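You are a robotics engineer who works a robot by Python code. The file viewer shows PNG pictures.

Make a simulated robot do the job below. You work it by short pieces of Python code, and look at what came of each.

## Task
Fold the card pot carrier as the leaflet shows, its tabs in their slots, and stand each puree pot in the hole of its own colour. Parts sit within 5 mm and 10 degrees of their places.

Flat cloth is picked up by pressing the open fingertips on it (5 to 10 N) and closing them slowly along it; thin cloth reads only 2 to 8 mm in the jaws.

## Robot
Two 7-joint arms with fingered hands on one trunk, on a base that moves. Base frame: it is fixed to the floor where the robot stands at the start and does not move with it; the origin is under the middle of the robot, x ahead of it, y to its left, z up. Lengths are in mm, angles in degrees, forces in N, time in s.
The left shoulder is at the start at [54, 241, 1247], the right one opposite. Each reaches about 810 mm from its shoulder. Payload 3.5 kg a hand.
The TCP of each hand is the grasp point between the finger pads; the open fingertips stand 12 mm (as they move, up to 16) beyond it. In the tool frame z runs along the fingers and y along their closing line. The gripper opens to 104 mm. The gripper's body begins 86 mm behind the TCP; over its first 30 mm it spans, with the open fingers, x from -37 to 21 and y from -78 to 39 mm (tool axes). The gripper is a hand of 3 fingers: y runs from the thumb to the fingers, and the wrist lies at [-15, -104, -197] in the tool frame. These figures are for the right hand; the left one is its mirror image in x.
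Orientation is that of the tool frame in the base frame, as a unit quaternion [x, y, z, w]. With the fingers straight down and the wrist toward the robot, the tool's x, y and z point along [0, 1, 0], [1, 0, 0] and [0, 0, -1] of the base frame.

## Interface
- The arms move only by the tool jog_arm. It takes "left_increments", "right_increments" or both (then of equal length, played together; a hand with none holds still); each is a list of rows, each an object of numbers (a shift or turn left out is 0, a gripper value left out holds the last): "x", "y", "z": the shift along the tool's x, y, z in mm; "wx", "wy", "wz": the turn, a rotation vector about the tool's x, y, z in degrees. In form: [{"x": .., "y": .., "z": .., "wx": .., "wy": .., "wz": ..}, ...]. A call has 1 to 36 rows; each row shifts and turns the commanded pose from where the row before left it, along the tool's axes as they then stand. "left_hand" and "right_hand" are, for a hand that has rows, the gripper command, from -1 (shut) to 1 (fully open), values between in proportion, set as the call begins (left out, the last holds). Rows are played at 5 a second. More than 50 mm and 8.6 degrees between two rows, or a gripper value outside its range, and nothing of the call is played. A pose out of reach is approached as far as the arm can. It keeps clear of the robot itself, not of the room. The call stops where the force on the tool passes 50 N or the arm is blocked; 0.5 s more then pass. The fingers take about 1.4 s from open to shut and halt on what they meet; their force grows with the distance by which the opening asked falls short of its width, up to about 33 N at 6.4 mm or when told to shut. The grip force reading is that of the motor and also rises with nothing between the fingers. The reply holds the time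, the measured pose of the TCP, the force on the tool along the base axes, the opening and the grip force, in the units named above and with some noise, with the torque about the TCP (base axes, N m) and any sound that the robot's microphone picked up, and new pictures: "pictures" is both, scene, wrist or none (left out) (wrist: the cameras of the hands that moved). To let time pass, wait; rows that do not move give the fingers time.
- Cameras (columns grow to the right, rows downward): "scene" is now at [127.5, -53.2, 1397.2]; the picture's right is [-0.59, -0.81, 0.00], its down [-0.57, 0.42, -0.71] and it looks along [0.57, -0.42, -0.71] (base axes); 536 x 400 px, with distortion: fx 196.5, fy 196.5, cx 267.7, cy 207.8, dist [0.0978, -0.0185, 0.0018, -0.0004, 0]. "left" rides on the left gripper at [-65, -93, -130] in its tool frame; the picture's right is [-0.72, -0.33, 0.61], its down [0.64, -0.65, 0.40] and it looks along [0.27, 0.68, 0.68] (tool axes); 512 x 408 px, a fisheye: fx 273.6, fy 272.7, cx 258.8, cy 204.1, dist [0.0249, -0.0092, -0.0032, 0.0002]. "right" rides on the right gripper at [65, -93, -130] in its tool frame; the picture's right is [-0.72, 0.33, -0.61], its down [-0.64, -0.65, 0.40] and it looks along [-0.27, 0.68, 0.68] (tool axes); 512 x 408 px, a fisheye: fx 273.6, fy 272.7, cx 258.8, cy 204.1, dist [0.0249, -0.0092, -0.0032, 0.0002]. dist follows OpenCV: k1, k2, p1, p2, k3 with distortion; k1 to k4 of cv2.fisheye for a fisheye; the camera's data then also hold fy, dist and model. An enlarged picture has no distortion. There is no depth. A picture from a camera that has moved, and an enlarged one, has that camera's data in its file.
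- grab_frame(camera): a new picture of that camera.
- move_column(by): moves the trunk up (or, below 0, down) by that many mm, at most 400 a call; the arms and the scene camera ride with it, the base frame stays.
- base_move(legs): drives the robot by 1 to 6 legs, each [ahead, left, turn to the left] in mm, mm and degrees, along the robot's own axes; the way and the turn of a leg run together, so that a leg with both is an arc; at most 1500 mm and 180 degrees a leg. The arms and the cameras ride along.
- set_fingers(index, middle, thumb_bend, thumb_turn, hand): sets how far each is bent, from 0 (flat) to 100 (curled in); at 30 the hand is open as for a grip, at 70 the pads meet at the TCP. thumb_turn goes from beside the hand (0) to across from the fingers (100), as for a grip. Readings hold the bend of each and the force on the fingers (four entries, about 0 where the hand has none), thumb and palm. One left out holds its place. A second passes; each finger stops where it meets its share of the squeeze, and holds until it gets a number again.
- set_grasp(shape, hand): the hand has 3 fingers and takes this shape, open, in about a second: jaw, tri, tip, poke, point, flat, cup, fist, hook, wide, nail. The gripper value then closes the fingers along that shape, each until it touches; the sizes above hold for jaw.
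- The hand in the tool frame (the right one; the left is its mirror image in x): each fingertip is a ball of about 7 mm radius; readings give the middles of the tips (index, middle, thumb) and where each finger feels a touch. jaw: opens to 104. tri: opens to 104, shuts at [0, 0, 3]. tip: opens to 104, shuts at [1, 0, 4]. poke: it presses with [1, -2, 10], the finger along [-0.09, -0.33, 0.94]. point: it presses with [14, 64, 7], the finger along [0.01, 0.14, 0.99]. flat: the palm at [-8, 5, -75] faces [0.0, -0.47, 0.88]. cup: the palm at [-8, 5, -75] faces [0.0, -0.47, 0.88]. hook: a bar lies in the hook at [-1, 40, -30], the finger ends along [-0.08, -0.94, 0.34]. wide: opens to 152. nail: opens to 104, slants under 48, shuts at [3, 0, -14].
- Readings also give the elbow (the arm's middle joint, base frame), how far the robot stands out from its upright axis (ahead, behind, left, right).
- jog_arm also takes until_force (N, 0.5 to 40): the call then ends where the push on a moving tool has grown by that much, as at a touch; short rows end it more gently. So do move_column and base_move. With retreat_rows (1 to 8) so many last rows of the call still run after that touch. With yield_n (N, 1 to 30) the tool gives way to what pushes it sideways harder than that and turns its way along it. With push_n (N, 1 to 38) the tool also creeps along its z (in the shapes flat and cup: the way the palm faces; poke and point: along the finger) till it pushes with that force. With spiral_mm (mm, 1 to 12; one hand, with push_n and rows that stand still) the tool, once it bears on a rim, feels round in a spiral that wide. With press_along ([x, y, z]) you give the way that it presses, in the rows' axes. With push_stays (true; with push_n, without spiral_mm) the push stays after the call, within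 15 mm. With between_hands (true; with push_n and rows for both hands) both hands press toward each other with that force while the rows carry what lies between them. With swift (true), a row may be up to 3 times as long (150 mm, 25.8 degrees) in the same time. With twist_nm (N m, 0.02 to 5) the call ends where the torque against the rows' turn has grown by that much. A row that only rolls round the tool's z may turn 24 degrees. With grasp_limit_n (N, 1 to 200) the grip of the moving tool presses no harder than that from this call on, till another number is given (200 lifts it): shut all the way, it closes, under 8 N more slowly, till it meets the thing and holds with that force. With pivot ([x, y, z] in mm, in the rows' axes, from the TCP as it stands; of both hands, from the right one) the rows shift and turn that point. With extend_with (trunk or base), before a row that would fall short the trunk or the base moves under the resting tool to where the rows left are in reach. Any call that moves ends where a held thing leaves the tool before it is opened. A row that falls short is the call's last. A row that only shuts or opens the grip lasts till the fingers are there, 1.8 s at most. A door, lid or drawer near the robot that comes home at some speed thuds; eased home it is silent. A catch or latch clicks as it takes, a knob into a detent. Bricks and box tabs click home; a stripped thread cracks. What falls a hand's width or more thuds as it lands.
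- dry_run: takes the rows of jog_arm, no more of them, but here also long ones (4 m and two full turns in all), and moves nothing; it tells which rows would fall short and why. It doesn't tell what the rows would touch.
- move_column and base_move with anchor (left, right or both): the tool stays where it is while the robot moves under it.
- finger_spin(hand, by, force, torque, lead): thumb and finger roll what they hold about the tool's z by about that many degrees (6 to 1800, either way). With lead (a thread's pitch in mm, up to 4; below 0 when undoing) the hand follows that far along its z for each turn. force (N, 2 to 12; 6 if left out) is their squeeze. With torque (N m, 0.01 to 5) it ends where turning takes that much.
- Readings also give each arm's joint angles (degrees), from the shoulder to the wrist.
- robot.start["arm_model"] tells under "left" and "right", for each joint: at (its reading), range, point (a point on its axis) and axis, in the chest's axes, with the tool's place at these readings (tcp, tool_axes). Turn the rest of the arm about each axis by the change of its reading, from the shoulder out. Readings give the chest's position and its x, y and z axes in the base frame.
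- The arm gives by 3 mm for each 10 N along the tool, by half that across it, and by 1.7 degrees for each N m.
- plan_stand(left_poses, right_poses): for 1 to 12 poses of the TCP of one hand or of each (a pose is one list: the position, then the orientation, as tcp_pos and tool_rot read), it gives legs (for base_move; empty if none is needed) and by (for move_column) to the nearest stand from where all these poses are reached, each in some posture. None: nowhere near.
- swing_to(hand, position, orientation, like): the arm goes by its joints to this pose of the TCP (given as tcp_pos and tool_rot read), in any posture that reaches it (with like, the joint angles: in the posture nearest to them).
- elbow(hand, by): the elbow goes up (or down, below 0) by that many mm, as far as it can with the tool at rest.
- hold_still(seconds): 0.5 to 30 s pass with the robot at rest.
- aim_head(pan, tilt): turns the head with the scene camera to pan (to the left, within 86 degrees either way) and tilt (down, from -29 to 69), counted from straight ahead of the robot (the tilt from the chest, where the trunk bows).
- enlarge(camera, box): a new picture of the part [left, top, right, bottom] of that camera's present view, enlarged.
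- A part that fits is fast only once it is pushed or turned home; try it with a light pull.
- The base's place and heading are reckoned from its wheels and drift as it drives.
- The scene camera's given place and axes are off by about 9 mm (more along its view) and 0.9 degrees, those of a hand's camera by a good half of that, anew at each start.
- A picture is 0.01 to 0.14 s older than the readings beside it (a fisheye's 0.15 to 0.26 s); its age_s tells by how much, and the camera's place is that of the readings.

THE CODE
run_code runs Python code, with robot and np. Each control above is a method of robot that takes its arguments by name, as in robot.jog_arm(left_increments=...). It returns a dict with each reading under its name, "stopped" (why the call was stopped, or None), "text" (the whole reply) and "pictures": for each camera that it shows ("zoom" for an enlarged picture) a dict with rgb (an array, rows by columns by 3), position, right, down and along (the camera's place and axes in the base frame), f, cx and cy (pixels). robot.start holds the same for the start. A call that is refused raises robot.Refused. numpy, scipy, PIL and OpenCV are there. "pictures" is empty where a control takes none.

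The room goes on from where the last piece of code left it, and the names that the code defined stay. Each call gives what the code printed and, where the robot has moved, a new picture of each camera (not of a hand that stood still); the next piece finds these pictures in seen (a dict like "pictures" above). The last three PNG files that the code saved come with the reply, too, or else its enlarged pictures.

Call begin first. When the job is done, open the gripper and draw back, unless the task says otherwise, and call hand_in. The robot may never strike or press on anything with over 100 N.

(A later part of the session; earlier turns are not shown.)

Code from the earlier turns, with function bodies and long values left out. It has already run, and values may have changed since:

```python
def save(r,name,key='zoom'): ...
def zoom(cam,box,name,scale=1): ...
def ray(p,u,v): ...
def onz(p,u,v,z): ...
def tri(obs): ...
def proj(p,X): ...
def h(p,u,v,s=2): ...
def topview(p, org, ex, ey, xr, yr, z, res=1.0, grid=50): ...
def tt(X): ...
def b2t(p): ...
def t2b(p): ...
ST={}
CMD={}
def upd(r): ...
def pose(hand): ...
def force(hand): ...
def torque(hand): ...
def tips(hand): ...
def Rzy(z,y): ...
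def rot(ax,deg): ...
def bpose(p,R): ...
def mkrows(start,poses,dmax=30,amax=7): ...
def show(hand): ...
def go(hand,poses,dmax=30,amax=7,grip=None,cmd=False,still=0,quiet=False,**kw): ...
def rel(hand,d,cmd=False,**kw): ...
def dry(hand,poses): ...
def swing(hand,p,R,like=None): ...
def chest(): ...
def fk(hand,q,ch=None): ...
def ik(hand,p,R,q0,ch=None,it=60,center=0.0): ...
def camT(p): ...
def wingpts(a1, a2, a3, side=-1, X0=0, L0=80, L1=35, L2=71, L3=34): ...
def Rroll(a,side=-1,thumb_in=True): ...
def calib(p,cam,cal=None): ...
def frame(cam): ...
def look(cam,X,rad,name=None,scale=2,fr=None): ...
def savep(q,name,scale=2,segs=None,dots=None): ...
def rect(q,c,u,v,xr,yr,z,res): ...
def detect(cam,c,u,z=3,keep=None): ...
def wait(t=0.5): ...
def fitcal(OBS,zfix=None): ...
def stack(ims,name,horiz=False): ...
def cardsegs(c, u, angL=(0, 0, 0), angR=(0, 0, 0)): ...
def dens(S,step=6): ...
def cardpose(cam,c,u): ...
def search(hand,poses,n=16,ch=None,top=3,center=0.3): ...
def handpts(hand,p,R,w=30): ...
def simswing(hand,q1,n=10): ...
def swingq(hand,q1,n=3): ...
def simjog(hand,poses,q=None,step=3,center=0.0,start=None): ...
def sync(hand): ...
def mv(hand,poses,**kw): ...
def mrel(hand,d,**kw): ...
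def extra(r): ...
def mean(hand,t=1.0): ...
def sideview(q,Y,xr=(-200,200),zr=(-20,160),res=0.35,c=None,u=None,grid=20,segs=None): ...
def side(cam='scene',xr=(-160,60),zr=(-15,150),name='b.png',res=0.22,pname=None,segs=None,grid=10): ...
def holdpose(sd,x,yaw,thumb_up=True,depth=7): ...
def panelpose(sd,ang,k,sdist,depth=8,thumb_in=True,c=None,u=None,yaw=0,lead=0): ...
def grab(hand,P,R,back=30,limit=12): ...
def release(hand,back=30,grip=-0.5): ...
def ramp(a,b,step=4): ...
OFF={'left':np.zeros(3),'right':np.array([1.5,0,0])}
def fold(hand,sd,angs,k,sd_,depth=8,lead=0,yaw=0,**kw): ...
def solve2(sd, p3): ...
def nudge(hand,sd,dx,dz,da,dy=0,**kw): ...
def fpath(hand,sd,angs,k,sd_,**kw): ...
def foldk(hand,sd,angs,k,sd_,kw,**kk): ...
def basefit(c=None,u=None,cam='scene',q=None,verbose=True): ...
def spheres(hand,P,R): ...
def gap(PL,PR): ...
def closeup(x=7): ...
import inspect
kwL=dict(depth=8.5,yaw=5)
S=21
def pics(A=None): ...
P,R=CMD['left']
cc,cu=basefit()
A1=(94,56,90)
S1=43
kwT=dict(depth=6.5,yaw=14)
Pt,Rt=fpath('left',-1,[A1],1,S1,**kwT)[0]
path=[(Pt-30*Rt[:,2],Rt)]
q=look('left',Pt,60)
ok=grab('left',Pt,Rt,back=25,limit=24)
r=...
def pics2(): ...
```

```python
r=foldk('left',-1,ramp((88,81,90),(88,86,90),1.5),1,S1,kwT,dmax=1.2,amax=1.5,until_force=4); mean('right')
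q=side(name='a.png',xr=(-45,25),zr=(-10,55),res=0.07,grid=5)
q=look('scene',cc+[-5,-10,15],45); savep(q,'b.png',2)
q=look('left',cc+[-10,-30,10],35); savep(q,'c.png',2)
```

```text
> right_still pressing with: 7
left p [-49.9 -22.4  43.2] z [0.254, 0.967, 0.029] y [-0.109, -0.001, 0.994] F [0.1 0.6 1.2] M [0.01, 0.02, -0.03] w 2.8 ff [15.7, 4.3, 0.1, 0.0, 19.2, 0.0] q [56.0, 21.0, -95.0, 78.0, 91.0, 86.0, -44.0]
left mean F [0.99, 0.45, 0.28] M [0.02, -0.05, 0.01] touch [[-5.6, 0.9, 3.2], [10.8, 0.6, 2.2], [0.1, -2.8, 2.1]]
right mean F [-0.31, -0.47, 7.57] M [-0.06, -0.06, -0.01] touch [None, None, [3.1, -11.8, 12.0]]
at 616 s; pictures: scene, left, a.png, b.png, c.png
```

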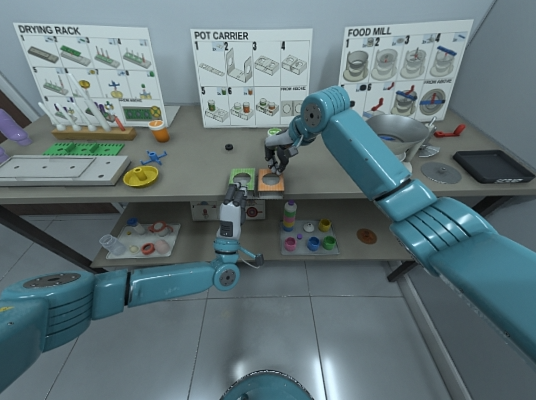

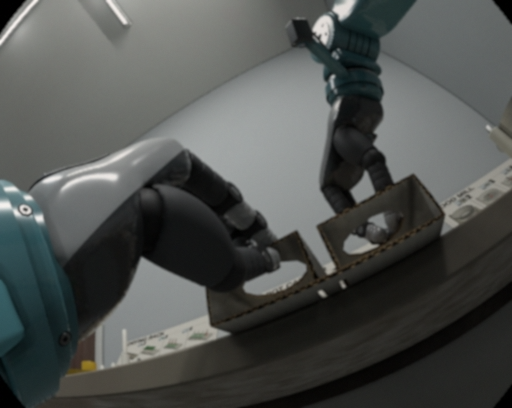

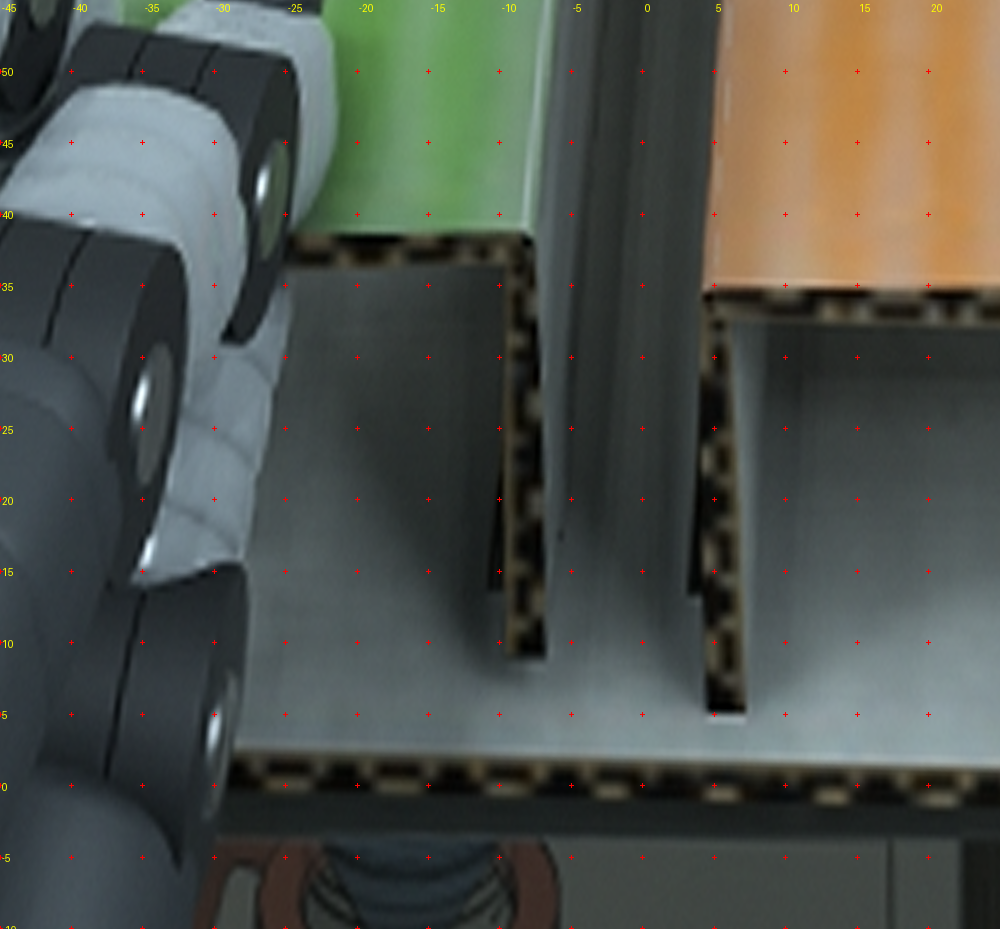

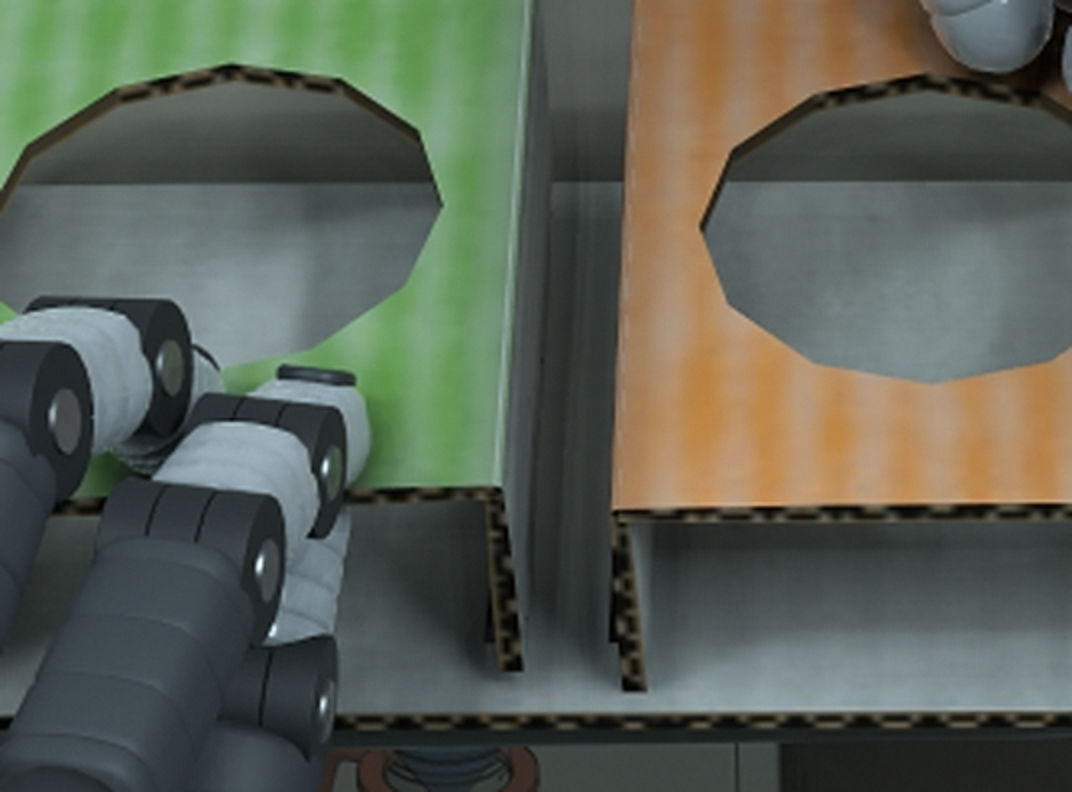

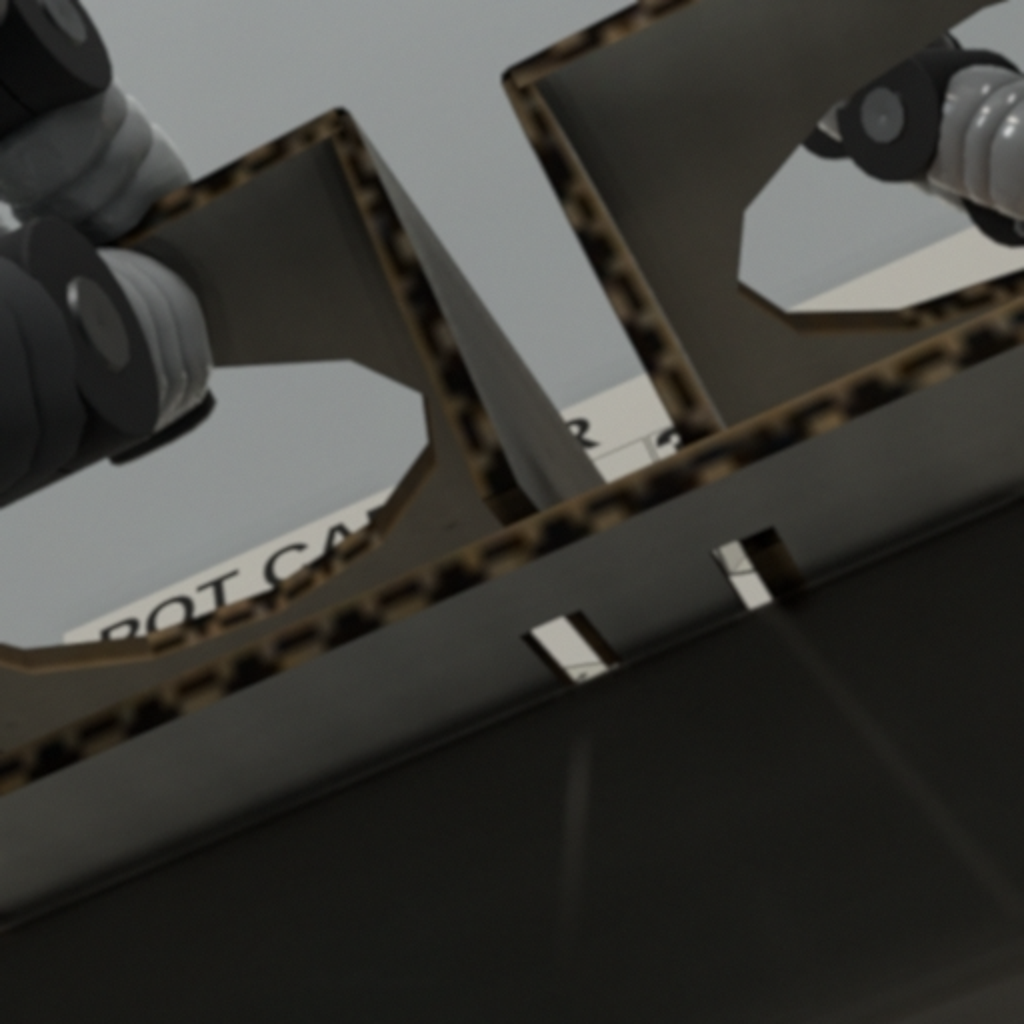

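```python
r=foldk('left',-1,ramp((88,86,90),(89,89.5,90),0.6),1,S1,kwT,dmax=0.6,amax=0.8,until_force=5); mean('right')
def pics3():
    q=side(name='a.png',xr=(-45,25),zr=(-10,55),res=0.07,grid=5)
    q=look('scene',cc+[0,0,15],95); savep(q,'b.png',2)
    q=look('left',cc+[-10,-30,10],35); savep(q,'c.png',2)
pics3()
```

```text
> right_still pressing with: 7
  > heard: click, click
left p [-47.9 -24.9  41.1] z [0.252, 0.968, 0.008] y [-0.03, -0.0, 1.0] F [1.1 1.3 2.2] M [0.03, -0.05, 0.01] w 2.8 ff [16.4, 4.1, 0.0, 0.0, 18.6, 0.0] q [56.0, 23.0, -95.0, 80.0, 90.0, 84.0, -47.0]
left mean F [0.69, 1.1, 2.47] M [0.04, -0.06, 0.01] touch [[-5.6, 0.2, 3.0], [11.9, 1.5, 3.2], [0.4, -1.9, 2.0]]
right mean F [-0.5, -0.27, 6.88] M [-0.08, -0.01, -0.01] touch [None, None, [2.9, -12.9, 12.7]]
at 620 s; pictures: scene, left, a.png, b.png, c.png
```

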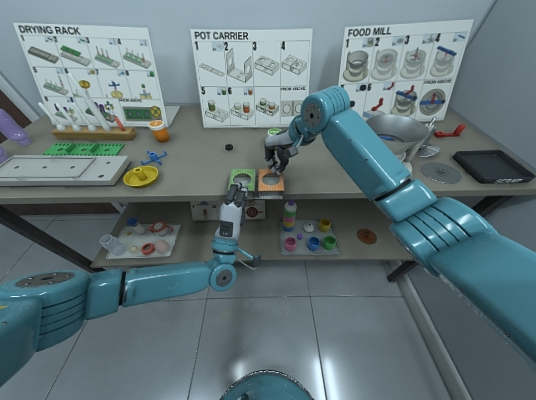

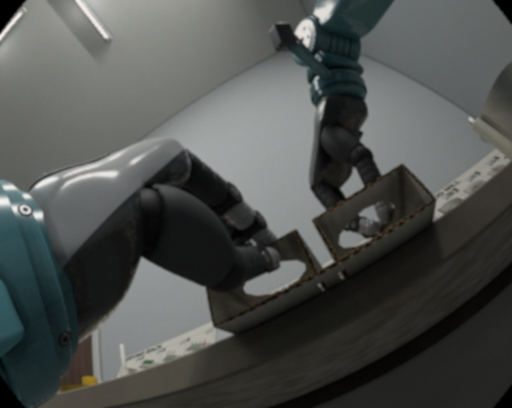

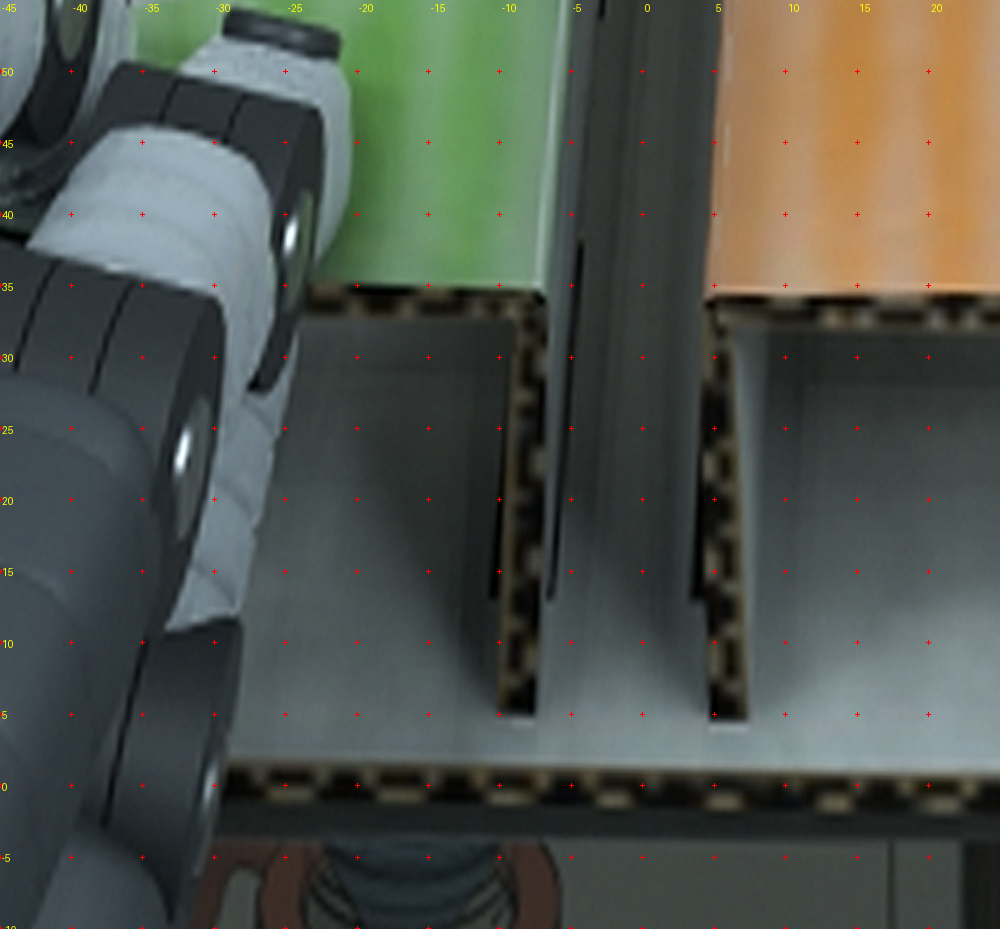

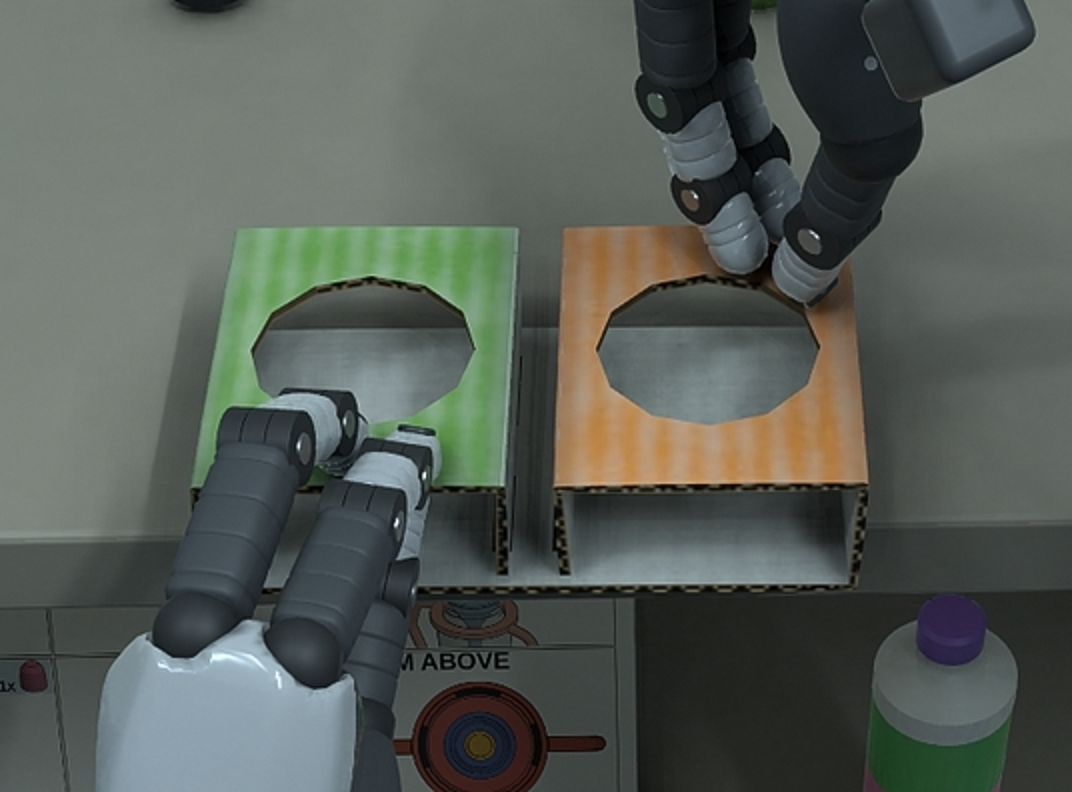

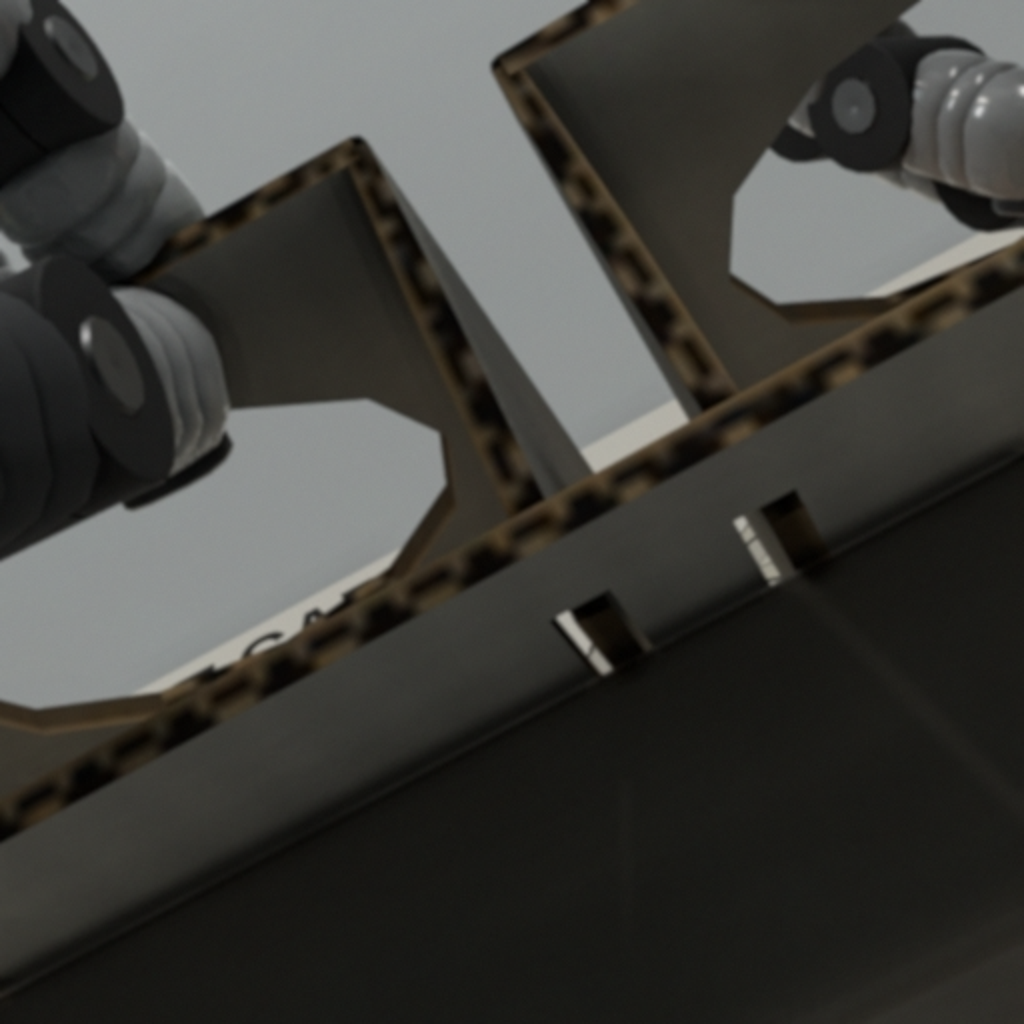

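```python
P,R=CMD['left']
r=mv('left',[(P+[0,0,1.5],R)],dmax=0.5,grip=-0.72,still=4); print(tips('left')); r=mean('left')
if r.get('left_touch') is None:
    P,R=CMD['left']; r=mv('left',[(P-45*R[:,2],R)],dmax=4,until_force=2.5)
cc,cu=basefit()
q=side(name='a.png',xr=(-95,95),zr=(-10,120),res=0.18,grid=10)
q=look('left',cc+[0,-30,15],85); savep(q,'b.png',2)
```

```text
> right_still pressing with: 7
left p [-49.7 -24.9  42. ] z [0.25, 0.968, 0.005] y [-0.026, 0.002, 1.0] F [-0.   0.5  0.2] M [0.0, 0.0, 0.01] w 15.2 ff [0.1, 0.0, 0.0, 0.0, 0.0, 0.0] q [56.0, 23.0, -95.0, 80.0, 90.0, 84.0, -47.0]
[[-43.3 -22.   56.4]
 [-59.2 -18.2  55.4]
 [-47.9 -21.2  26.4]]
left mean F [0.2, 0.17, 0.18] M [-0.01, 0.03, -0.01] touch None
  > right_still pressing with: 7
left p [-60.9 -67.6  41.7] z [0.253, 0.967, 0.005] y [-0.026, 0.002, 1.0] F [-0.4  0.5 -0.2] M [-0.06, -0.01, 0.0] w 15.2 ff [0.0, 0.0, 0.0, 0.0, 0.0, 0.0] q [54.0, 28.0, -97.0, 90.0, 88.0, 87.0, -53.0]
base [-15.6  16.6   8.3] yaw -0.98 slots [] edge pts 115 span 152.0
at 626 s; pictures: scene, left, a.png, b.png
```

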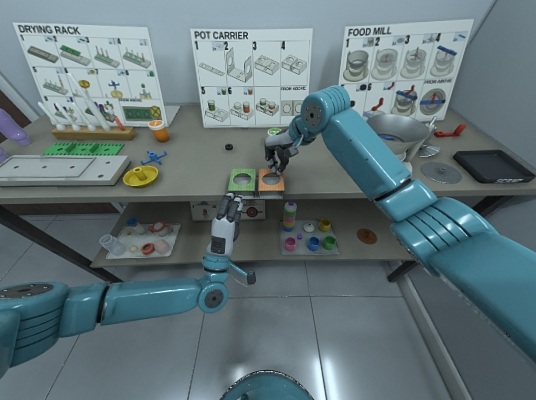

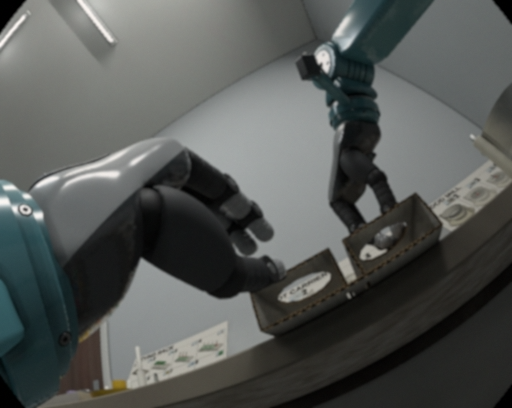

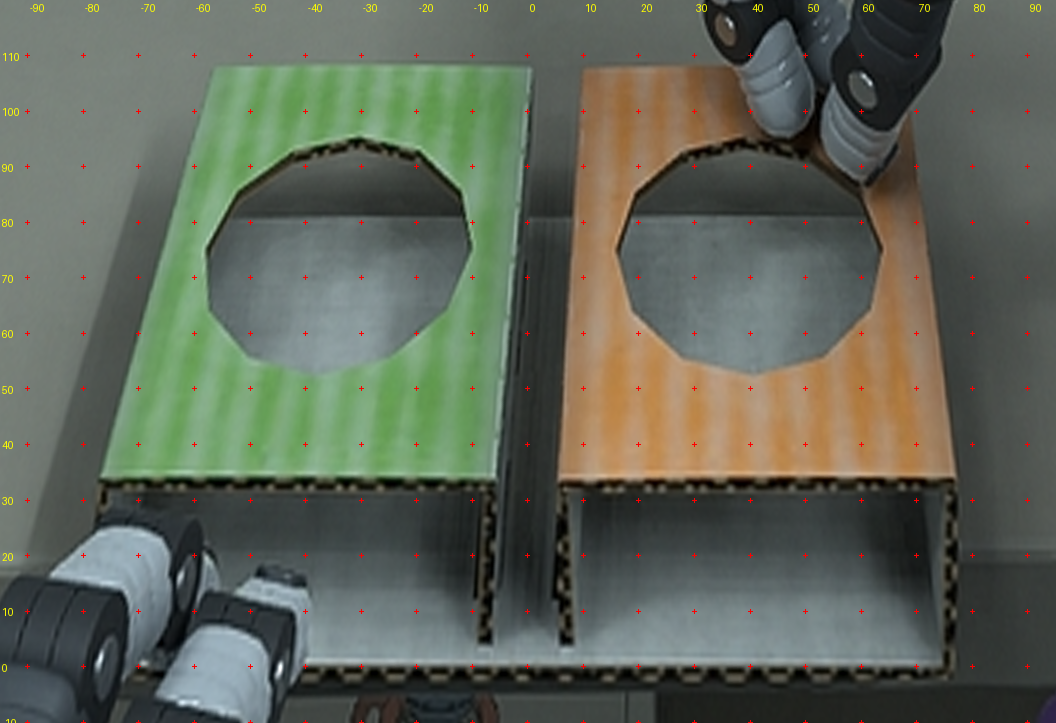

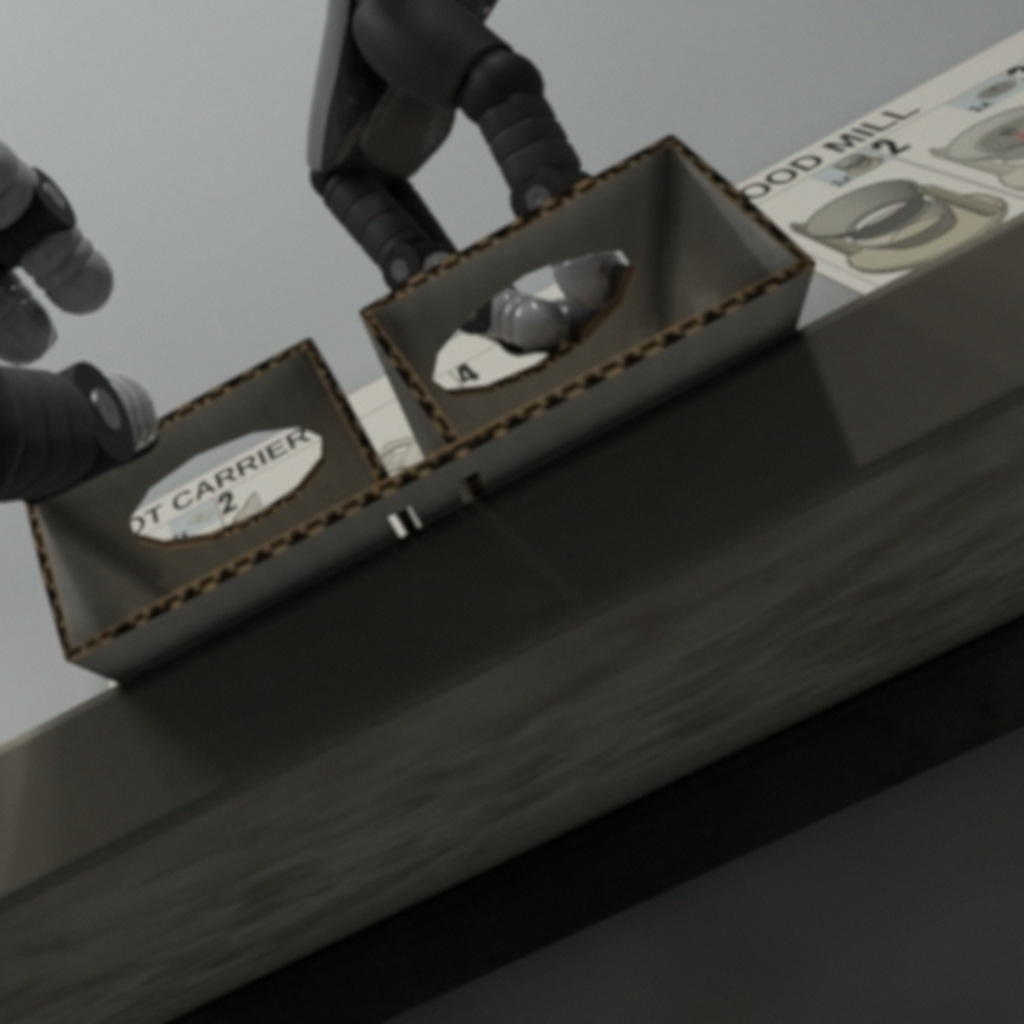

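```python
CMD['right']=pose('right'); P,R=CMD['right']
r=mv('right',[(P+[0,0,10],R)],dmax=2.5,quiet=True)
r=mv('right',[(P+[0,0,45],R),(np.array([60,-20,130.]),Rzy([0,0,-1],[-0.85,0.52,0]))],dmax=12)
cc,cu=basefit()
print(robot.start['pictures'].keys())
import types
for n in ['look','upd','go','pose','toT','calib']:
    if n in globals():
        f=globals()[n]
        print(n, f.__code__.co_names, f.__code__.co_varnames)
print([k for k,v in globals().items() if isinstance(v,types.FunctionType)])
q=look('scene',[-60,170,20],260); savep(q,'a.png',2)
```

```text
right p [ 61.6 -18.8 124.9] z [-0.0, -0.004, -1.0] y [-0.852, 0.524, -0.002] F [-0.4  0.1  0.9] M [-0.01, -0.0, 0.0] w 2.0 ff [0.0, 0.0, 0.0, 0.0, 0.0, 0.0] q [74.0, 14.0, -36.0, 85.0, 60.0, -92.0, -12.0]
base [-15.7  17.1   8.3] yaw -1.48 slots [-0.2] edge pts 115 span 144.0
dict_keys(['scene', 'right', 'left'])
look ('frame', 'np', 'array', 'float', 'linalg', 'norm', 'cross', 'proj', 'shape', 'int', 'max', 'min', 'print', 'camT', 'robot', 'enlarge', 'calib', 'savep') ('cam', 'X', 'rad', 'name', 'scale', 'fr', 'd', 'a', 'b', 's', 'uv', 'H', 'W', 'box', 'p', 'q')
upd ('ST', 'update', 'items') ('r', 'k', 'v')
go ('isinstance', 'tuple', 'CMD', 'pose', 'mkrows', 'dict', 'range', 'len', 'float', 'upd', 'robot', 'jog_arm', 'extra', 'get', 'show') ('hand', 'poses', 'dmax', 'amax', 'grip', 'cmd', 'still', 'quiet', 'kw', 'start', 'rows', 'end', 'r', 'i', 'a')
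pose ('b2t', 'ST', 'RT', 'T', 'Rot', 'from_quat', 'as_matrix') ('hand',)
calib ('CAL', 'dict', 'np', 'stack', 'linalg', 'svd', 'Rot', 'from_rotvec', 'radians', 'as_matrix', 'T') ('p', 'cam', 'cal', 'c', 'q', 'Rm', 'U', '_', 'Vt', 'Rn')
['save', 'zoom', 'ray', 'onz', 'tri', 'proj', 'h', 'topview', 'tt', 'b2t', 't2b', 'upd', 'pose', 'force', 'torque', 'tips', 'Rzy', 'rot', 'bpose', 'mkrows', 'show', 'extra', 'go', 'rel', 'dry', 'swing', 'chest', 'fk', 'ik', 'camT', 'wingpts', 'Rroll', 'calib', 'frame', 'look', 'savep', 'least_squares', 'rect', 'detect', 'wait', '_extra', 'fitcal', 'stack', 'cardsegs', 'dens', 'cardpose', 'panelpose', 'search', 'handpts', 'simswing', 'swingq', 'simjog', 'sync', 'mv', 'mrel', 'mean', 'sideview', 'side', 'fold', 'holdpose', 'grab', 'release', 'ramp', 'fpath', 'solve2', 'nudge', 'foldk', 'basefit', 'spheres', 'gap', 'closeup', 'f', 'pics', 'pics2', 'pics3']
at 629 s; pictures: scene, right, a.png
```

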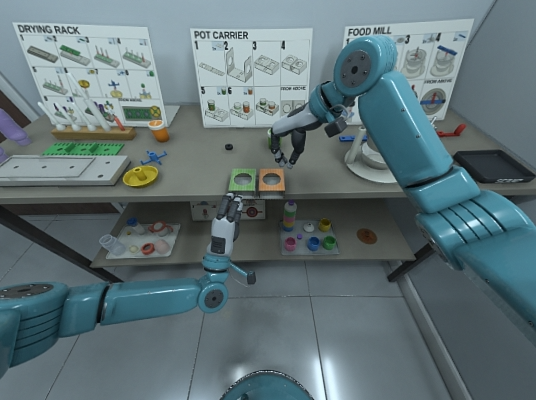

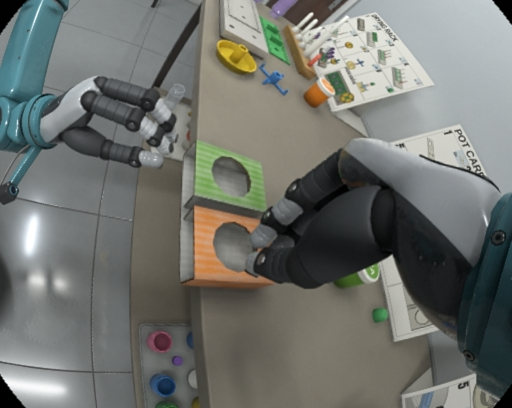

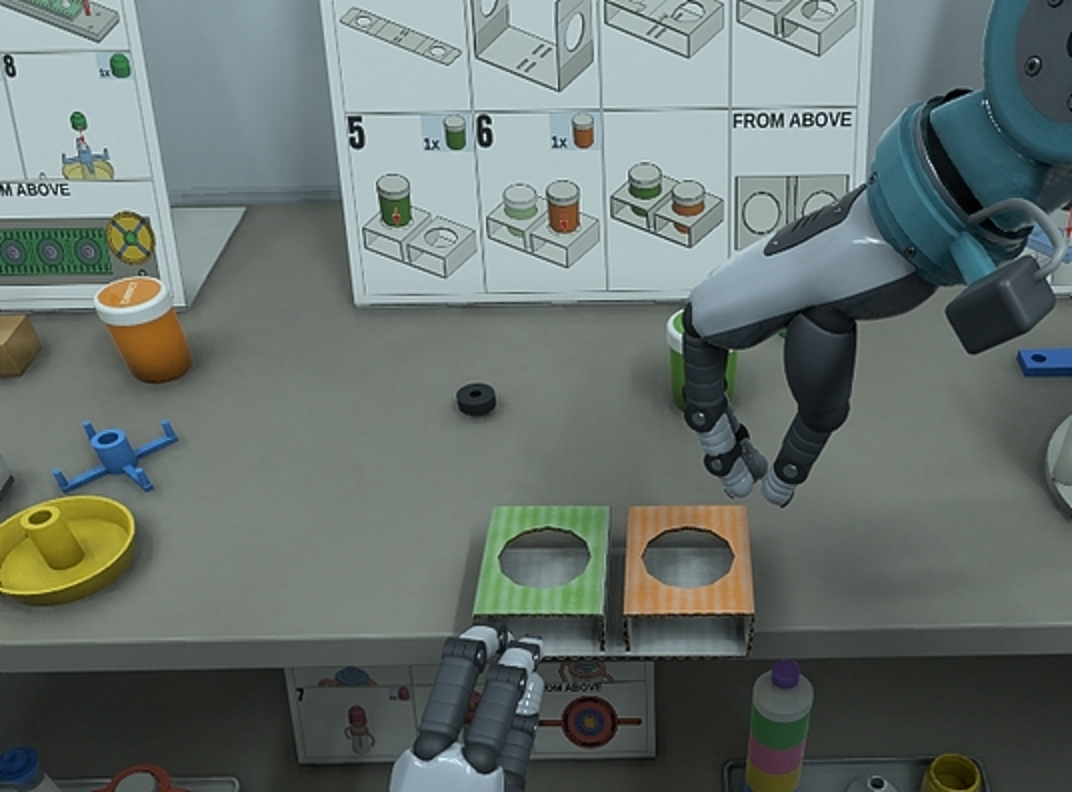

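```python
p0=robot.start['pictures']['scene']
q0=camT(p0)
try: q0=calib(q0,'scene')
except Exception as e: print(e)
topview(q0,(0,0),(1,0),(0,1),(-450,300),(-60,400),6.0,res=0.75,grid=50).save('a.png')
qn=frame('scene')
try:
    topview(qn,(0,0),(1,0),(0,1),(-450,300),(-60,400),6.0,res=0.75,grid=50).save('b.png')
except Exception as e: print(e)
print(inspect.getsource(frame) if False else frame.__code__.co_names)
```

```text
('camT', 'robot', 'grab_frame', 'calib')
at 629 s; pictures: a.png, b.png
```

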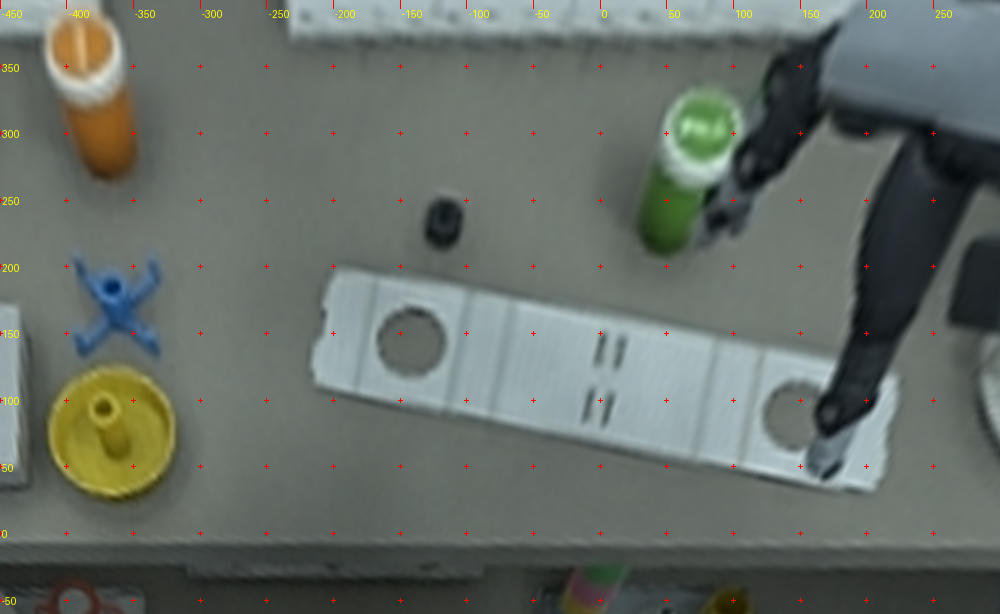

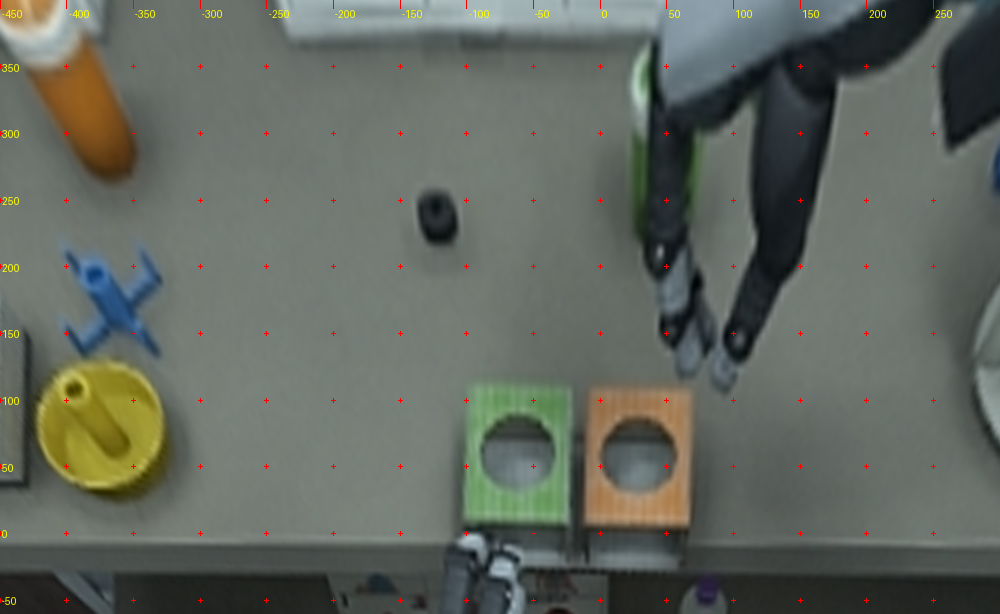

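```python
r=wait(); print(r['text'])
print('start in T',b2t([0,0,0]),'now',b2t([-157.9,-145,0]))
q=frame('scene'); savep(q,'a.png',2)
for hand,P,R in [('left',[-368,285,62],Rzy([0,0,-1],[0,1,0])),('left',[27,105,62],Rzy([0,0,-1],[0.5,0.87,0])),('right',[48,230,62],Rzy([0,0,-1],[-0.3,0.95,0]))]:
    print(bpose(np.array(P,float),R))
```

```text
time_s: 630.0
left_tcp_pos: [363.4, -310.8, 856.7]
left_tool_rot: [0.631, 0.316, 0.302, 0.641]
left_force: [1.1, 0.5, 1.3]
left_mean force: [-0.39, 0.13, 0.09]
left_wrist_torque: [-0.03, 0.04, 0.02]
left_width: 15.2
left_finger_force: 0.0
left_shape: jaw
left_bend: [66.0, 65.0, 64.0, 100.0]
left_finger forces: [0.1, 0.0, 0.1, 0.1, 0.0, 0.1]
left_fingertips: [[-5.9, 14.2, 4.5], [10.5, 13.7, 4.2], [-0.4, -15.6, 4.0]]
left_joint angles: [53.8, 27.9, -97.4, 90.3, 88.2, 87.3, -52.8]
left_elbow: [249.0, 62.7, 890.4]
right_tcp_pos: [359.0, -442.5, 939.8]
right_tool_rot: [0.465, 0.885, 0.0, -0.003]
right_force: [-0.8, -0.3, 0.2]
right_mean force: [0.13, -0.16, 0.03]
right_wrist_torque: [0.0, -0.02, 0.01]
right_width: 2.0
right_finger_force: 0.0
right_shape: jaw
right_bend: [70.0, 69.0, 70.0, 100.0]
right_finger forces: [0.1, 0.0, 0.0, 0.1, 0.0, 0.0]
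right_fingertips: [[6.5, 8.7, 3.7], [-11.0, 9.1, 3.9], [0.4, -9.6, 3.6]]
right_joint angles: [74.4, 13.8, -36.0, 85.3, 59.6, -91.6, -12.3]
right_elbow: [56.6, -567.8, 981.8]
trunk travel left (down, up): [-202.0, 552.0]
robot x, y, heading: [-157.9, -145.0, -24.8]
stands out: [636.0, 240.0, 423.0, 368.0]
chest position: [-84.9, -176.1, 1107.5]
chest axes: [[0.8855, -0.4095, -0.2195], [0.4197, 0.9077, 0.0], [0.1992, -0.0921, 0.9756]]
head pan, tilt: [0.1, 50.0]
start in T [-200. -525. -815.] now [  -3.9 -611.6 -815. ]
([809.5124484149724, -170.33377780462868, 877.0], [0.8367643134589616, 0.5475632234925503, 0.0, 0.0])
([486.42928923379577, -460.23423012147225, 877.0], [0.949662299520642, 0.31327546483752367, 0.0, 0.0])
([592.567300745381, -529.5214765118911, 877.0], [0.7435792947526946, 0.6686477640844133, 0.0, 0.0])
at 630 s; pictures: scene, a.png
```

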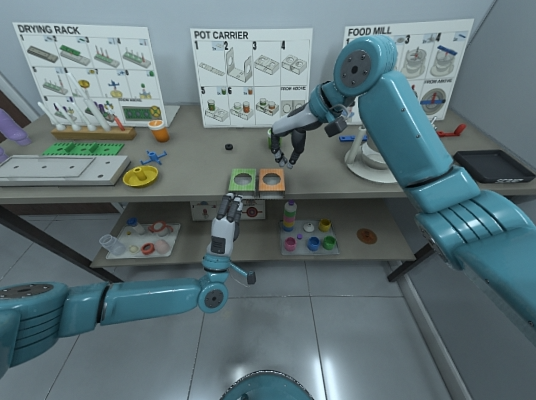

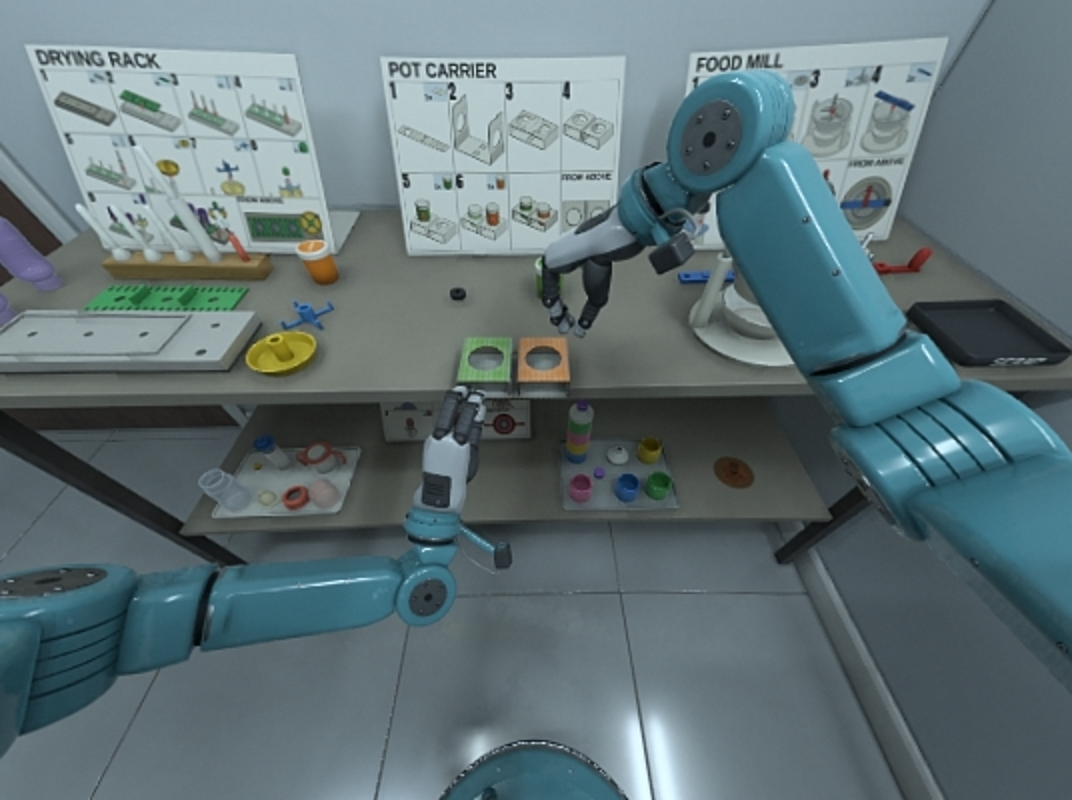

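```python
sync('left'); P,R=CMD['left']
path=[(np.array([-100,-110,60.]),R),(np.array([-170,-110,150.]),R)]
r=dry('left',path)
if 'every row' in r['text']: r=mv('left',path,dmax=20)
r=upd(robot.move_column(by=110)); extra(r); show('left'); show('right')
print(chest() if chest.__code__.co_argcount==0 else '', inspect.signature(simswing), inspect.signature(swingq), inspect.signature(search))
print(fk('left',ST['left_joint angles'])[2], fk('right',ST['right_joint angles'])[2])
Rl=Rzy([0,0,-1],[0.35,0.94,0]); Pl=np.array([-230,-110,200.])
res=search('left',[(Pl,Rl)])
```

```text
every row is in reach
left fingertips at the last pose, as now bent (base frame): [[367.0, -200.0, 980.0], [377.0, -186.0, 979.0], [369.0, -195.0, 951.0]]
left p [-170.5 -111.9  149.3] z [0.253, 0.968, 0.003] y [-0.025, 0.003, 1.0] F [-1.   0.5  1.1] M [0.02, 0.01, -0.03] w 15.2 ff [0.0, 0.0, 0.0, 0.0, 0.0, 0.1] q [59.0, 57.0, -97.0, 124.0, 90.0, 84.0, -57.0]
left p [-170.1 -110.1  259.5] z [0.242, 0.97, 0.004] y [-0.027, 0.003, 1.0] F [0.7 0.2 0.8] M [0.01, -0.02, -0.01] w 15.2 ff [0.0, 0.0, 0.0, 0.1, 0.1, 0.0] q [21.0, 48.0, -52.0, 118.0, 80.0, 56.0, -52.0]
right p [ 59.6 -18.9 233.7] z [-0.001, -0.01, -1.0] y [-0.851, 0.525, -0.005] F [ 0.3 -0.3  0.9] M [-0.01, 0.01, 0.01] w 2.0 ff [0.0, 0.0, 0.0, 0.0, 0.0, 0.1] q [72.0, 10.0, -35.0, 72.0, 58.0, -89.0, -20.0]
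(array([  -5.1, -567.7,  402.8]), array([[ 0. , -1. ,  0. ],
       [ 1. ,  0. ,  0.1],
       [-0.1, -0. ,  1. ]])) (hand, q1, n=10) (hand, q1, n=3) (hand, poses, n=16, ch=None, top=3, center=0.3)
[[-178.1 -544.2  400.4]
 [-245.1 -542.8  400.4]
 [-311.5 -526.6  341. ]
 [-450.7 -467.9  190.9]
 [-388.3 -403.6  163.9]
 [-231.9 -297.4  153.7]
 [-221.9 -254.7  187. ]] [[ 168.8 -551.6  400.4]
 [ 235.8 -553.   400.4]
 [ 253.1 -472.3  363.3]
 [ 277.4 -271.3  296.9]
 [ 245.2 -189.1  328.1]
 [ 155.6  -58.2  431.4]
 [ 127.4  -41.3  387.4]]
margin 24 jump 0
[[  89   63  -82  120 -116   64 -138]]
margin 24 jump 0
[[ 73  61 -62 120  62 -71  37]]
at 635 s; pictures: scene, right, left
```

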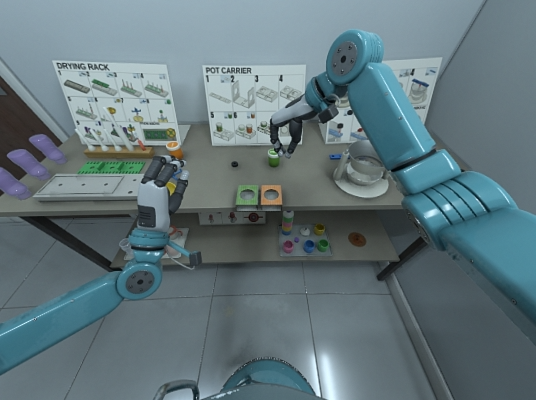

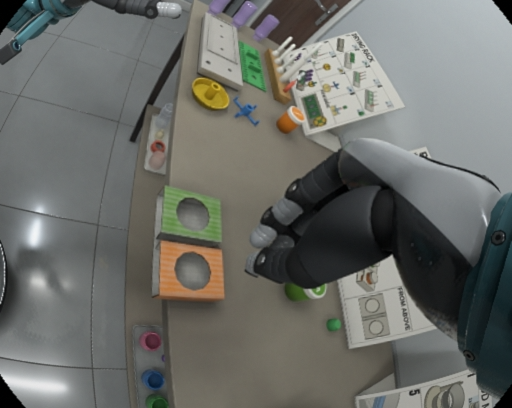

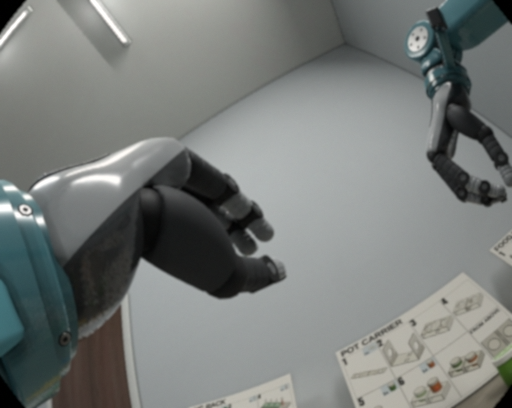

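```python
simswing('left',[73,61,-62,120,62,-71,37])
r=swing('left',Pl,Rl,like=[73,61,-62,120,62,-71,37]); show('left')
```

```text
[-171.4 -109.7  259.2] lo [-229.5 -276.3  146.9] hi [-113.1 -103.   314.6] wrist [-231.9 -297.4  153.7] elbow [-450.7 -467.9  190.9]
[-126.8 -107.2  266. ] lo [-209.7 -284.5  158.3] hi [-105.5  -97.6  328.6] wrist [-236.  -279.4  174. ] elbow [-455.3 -450.9  202.5]
[ -91.7 -110.2  263.4] lo [-196.1 -291.1  167.4] hi [-81.4 -97.9 339.6] wrist [-240.2 -263.1  195.6] elbow [-459.8 -435.6  215.5]
[ -68.3 -115.5  253. ] lo [-187.1 -295.1  177.5] hi [ -55.6 -100.7  344.9] wrist [-244.6 -248.7  218.4] elbow [-464.2 -421.9  229.6]
[ -58.  -120.2  237.5] lo [-184.6 -296.2  190.3] hi [ -42.8 -103.4  344.4] wrist [-249.2 -236.1  242.2] elbow [-468.6 -409.9  244.8]
[ -60.9 -122.8  220.1] lo [-195.5 -294.6  201.4] hi [-43.3 -99.2 340. ] wrist [-254.  -225.5  266.9] elbow [-472.8 -399.9  260.8]
[ -76.3 -122.7  204.1] lo [-205.4 -290.6  188.1] hi [-56.  -88.4 333.7] wrist [-258.9 -217.   292.3] elbow [-477.1 -391.7  277.3]
[-102.7 -120.2  192.3] lo [-213.3 -284.2  179.7] hi [-71.8 -76.4 325.9] wrist [-264.  -210.6  318.1] elbow [-481.2 -385.4  294.2]
[-138.2 -116.5  186.9] lo [-229.1 -275.3  177.9] hi [-99.  -64.6 319.4] wrist [-269.2 -206.3  344.4] elbow [-485.3 -381.1  311.2]
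[-180.4 -113.2  189.4] lo [-251.4 -263.5  183.8] hi [-137.1  -55.2  335.1] wrist [-274.6 -204.2  370.7] elbow [-489.3 -378.6  328.1]
[-226.9 -112.3  200.2] lo [-275.5 -248.6  196.2] hi [-174.9  -51.   350.5] wrist [-280.1 -204.2  397.1] elbow [-493.2 -378.   344.7]
left p [-228.8 -109.9  199.2] z [-0.003, -0.0, -1.0] y [0.348, 0.938, -0.001] F [ 0.3  0.5 -0.4] M [0.0, -0.01, 0.03] w 15.2 ff [0.1, 0.0, 0.0, 0.0, 0.0, 0.1] q [70.0, 60.0, -59.0, 119.0, 61.0, -73.0, 36.0]
left p [-228.8 -109.9  199.2] z [-0.003, -0.0, -1.0] y [0.348, 0.938, -0.001] F [ 0.3  0.5 -0.4] M [0.0, -0.01, 0.03] w 15.2 ff [0.1, 0.0, 0.0, 0.0, 0.0, 0.1] q [70.0, 60.0, -59.0, 119.0, 61.0, -73.0, 36.0]
at 638 s; pictures: scene, left
```

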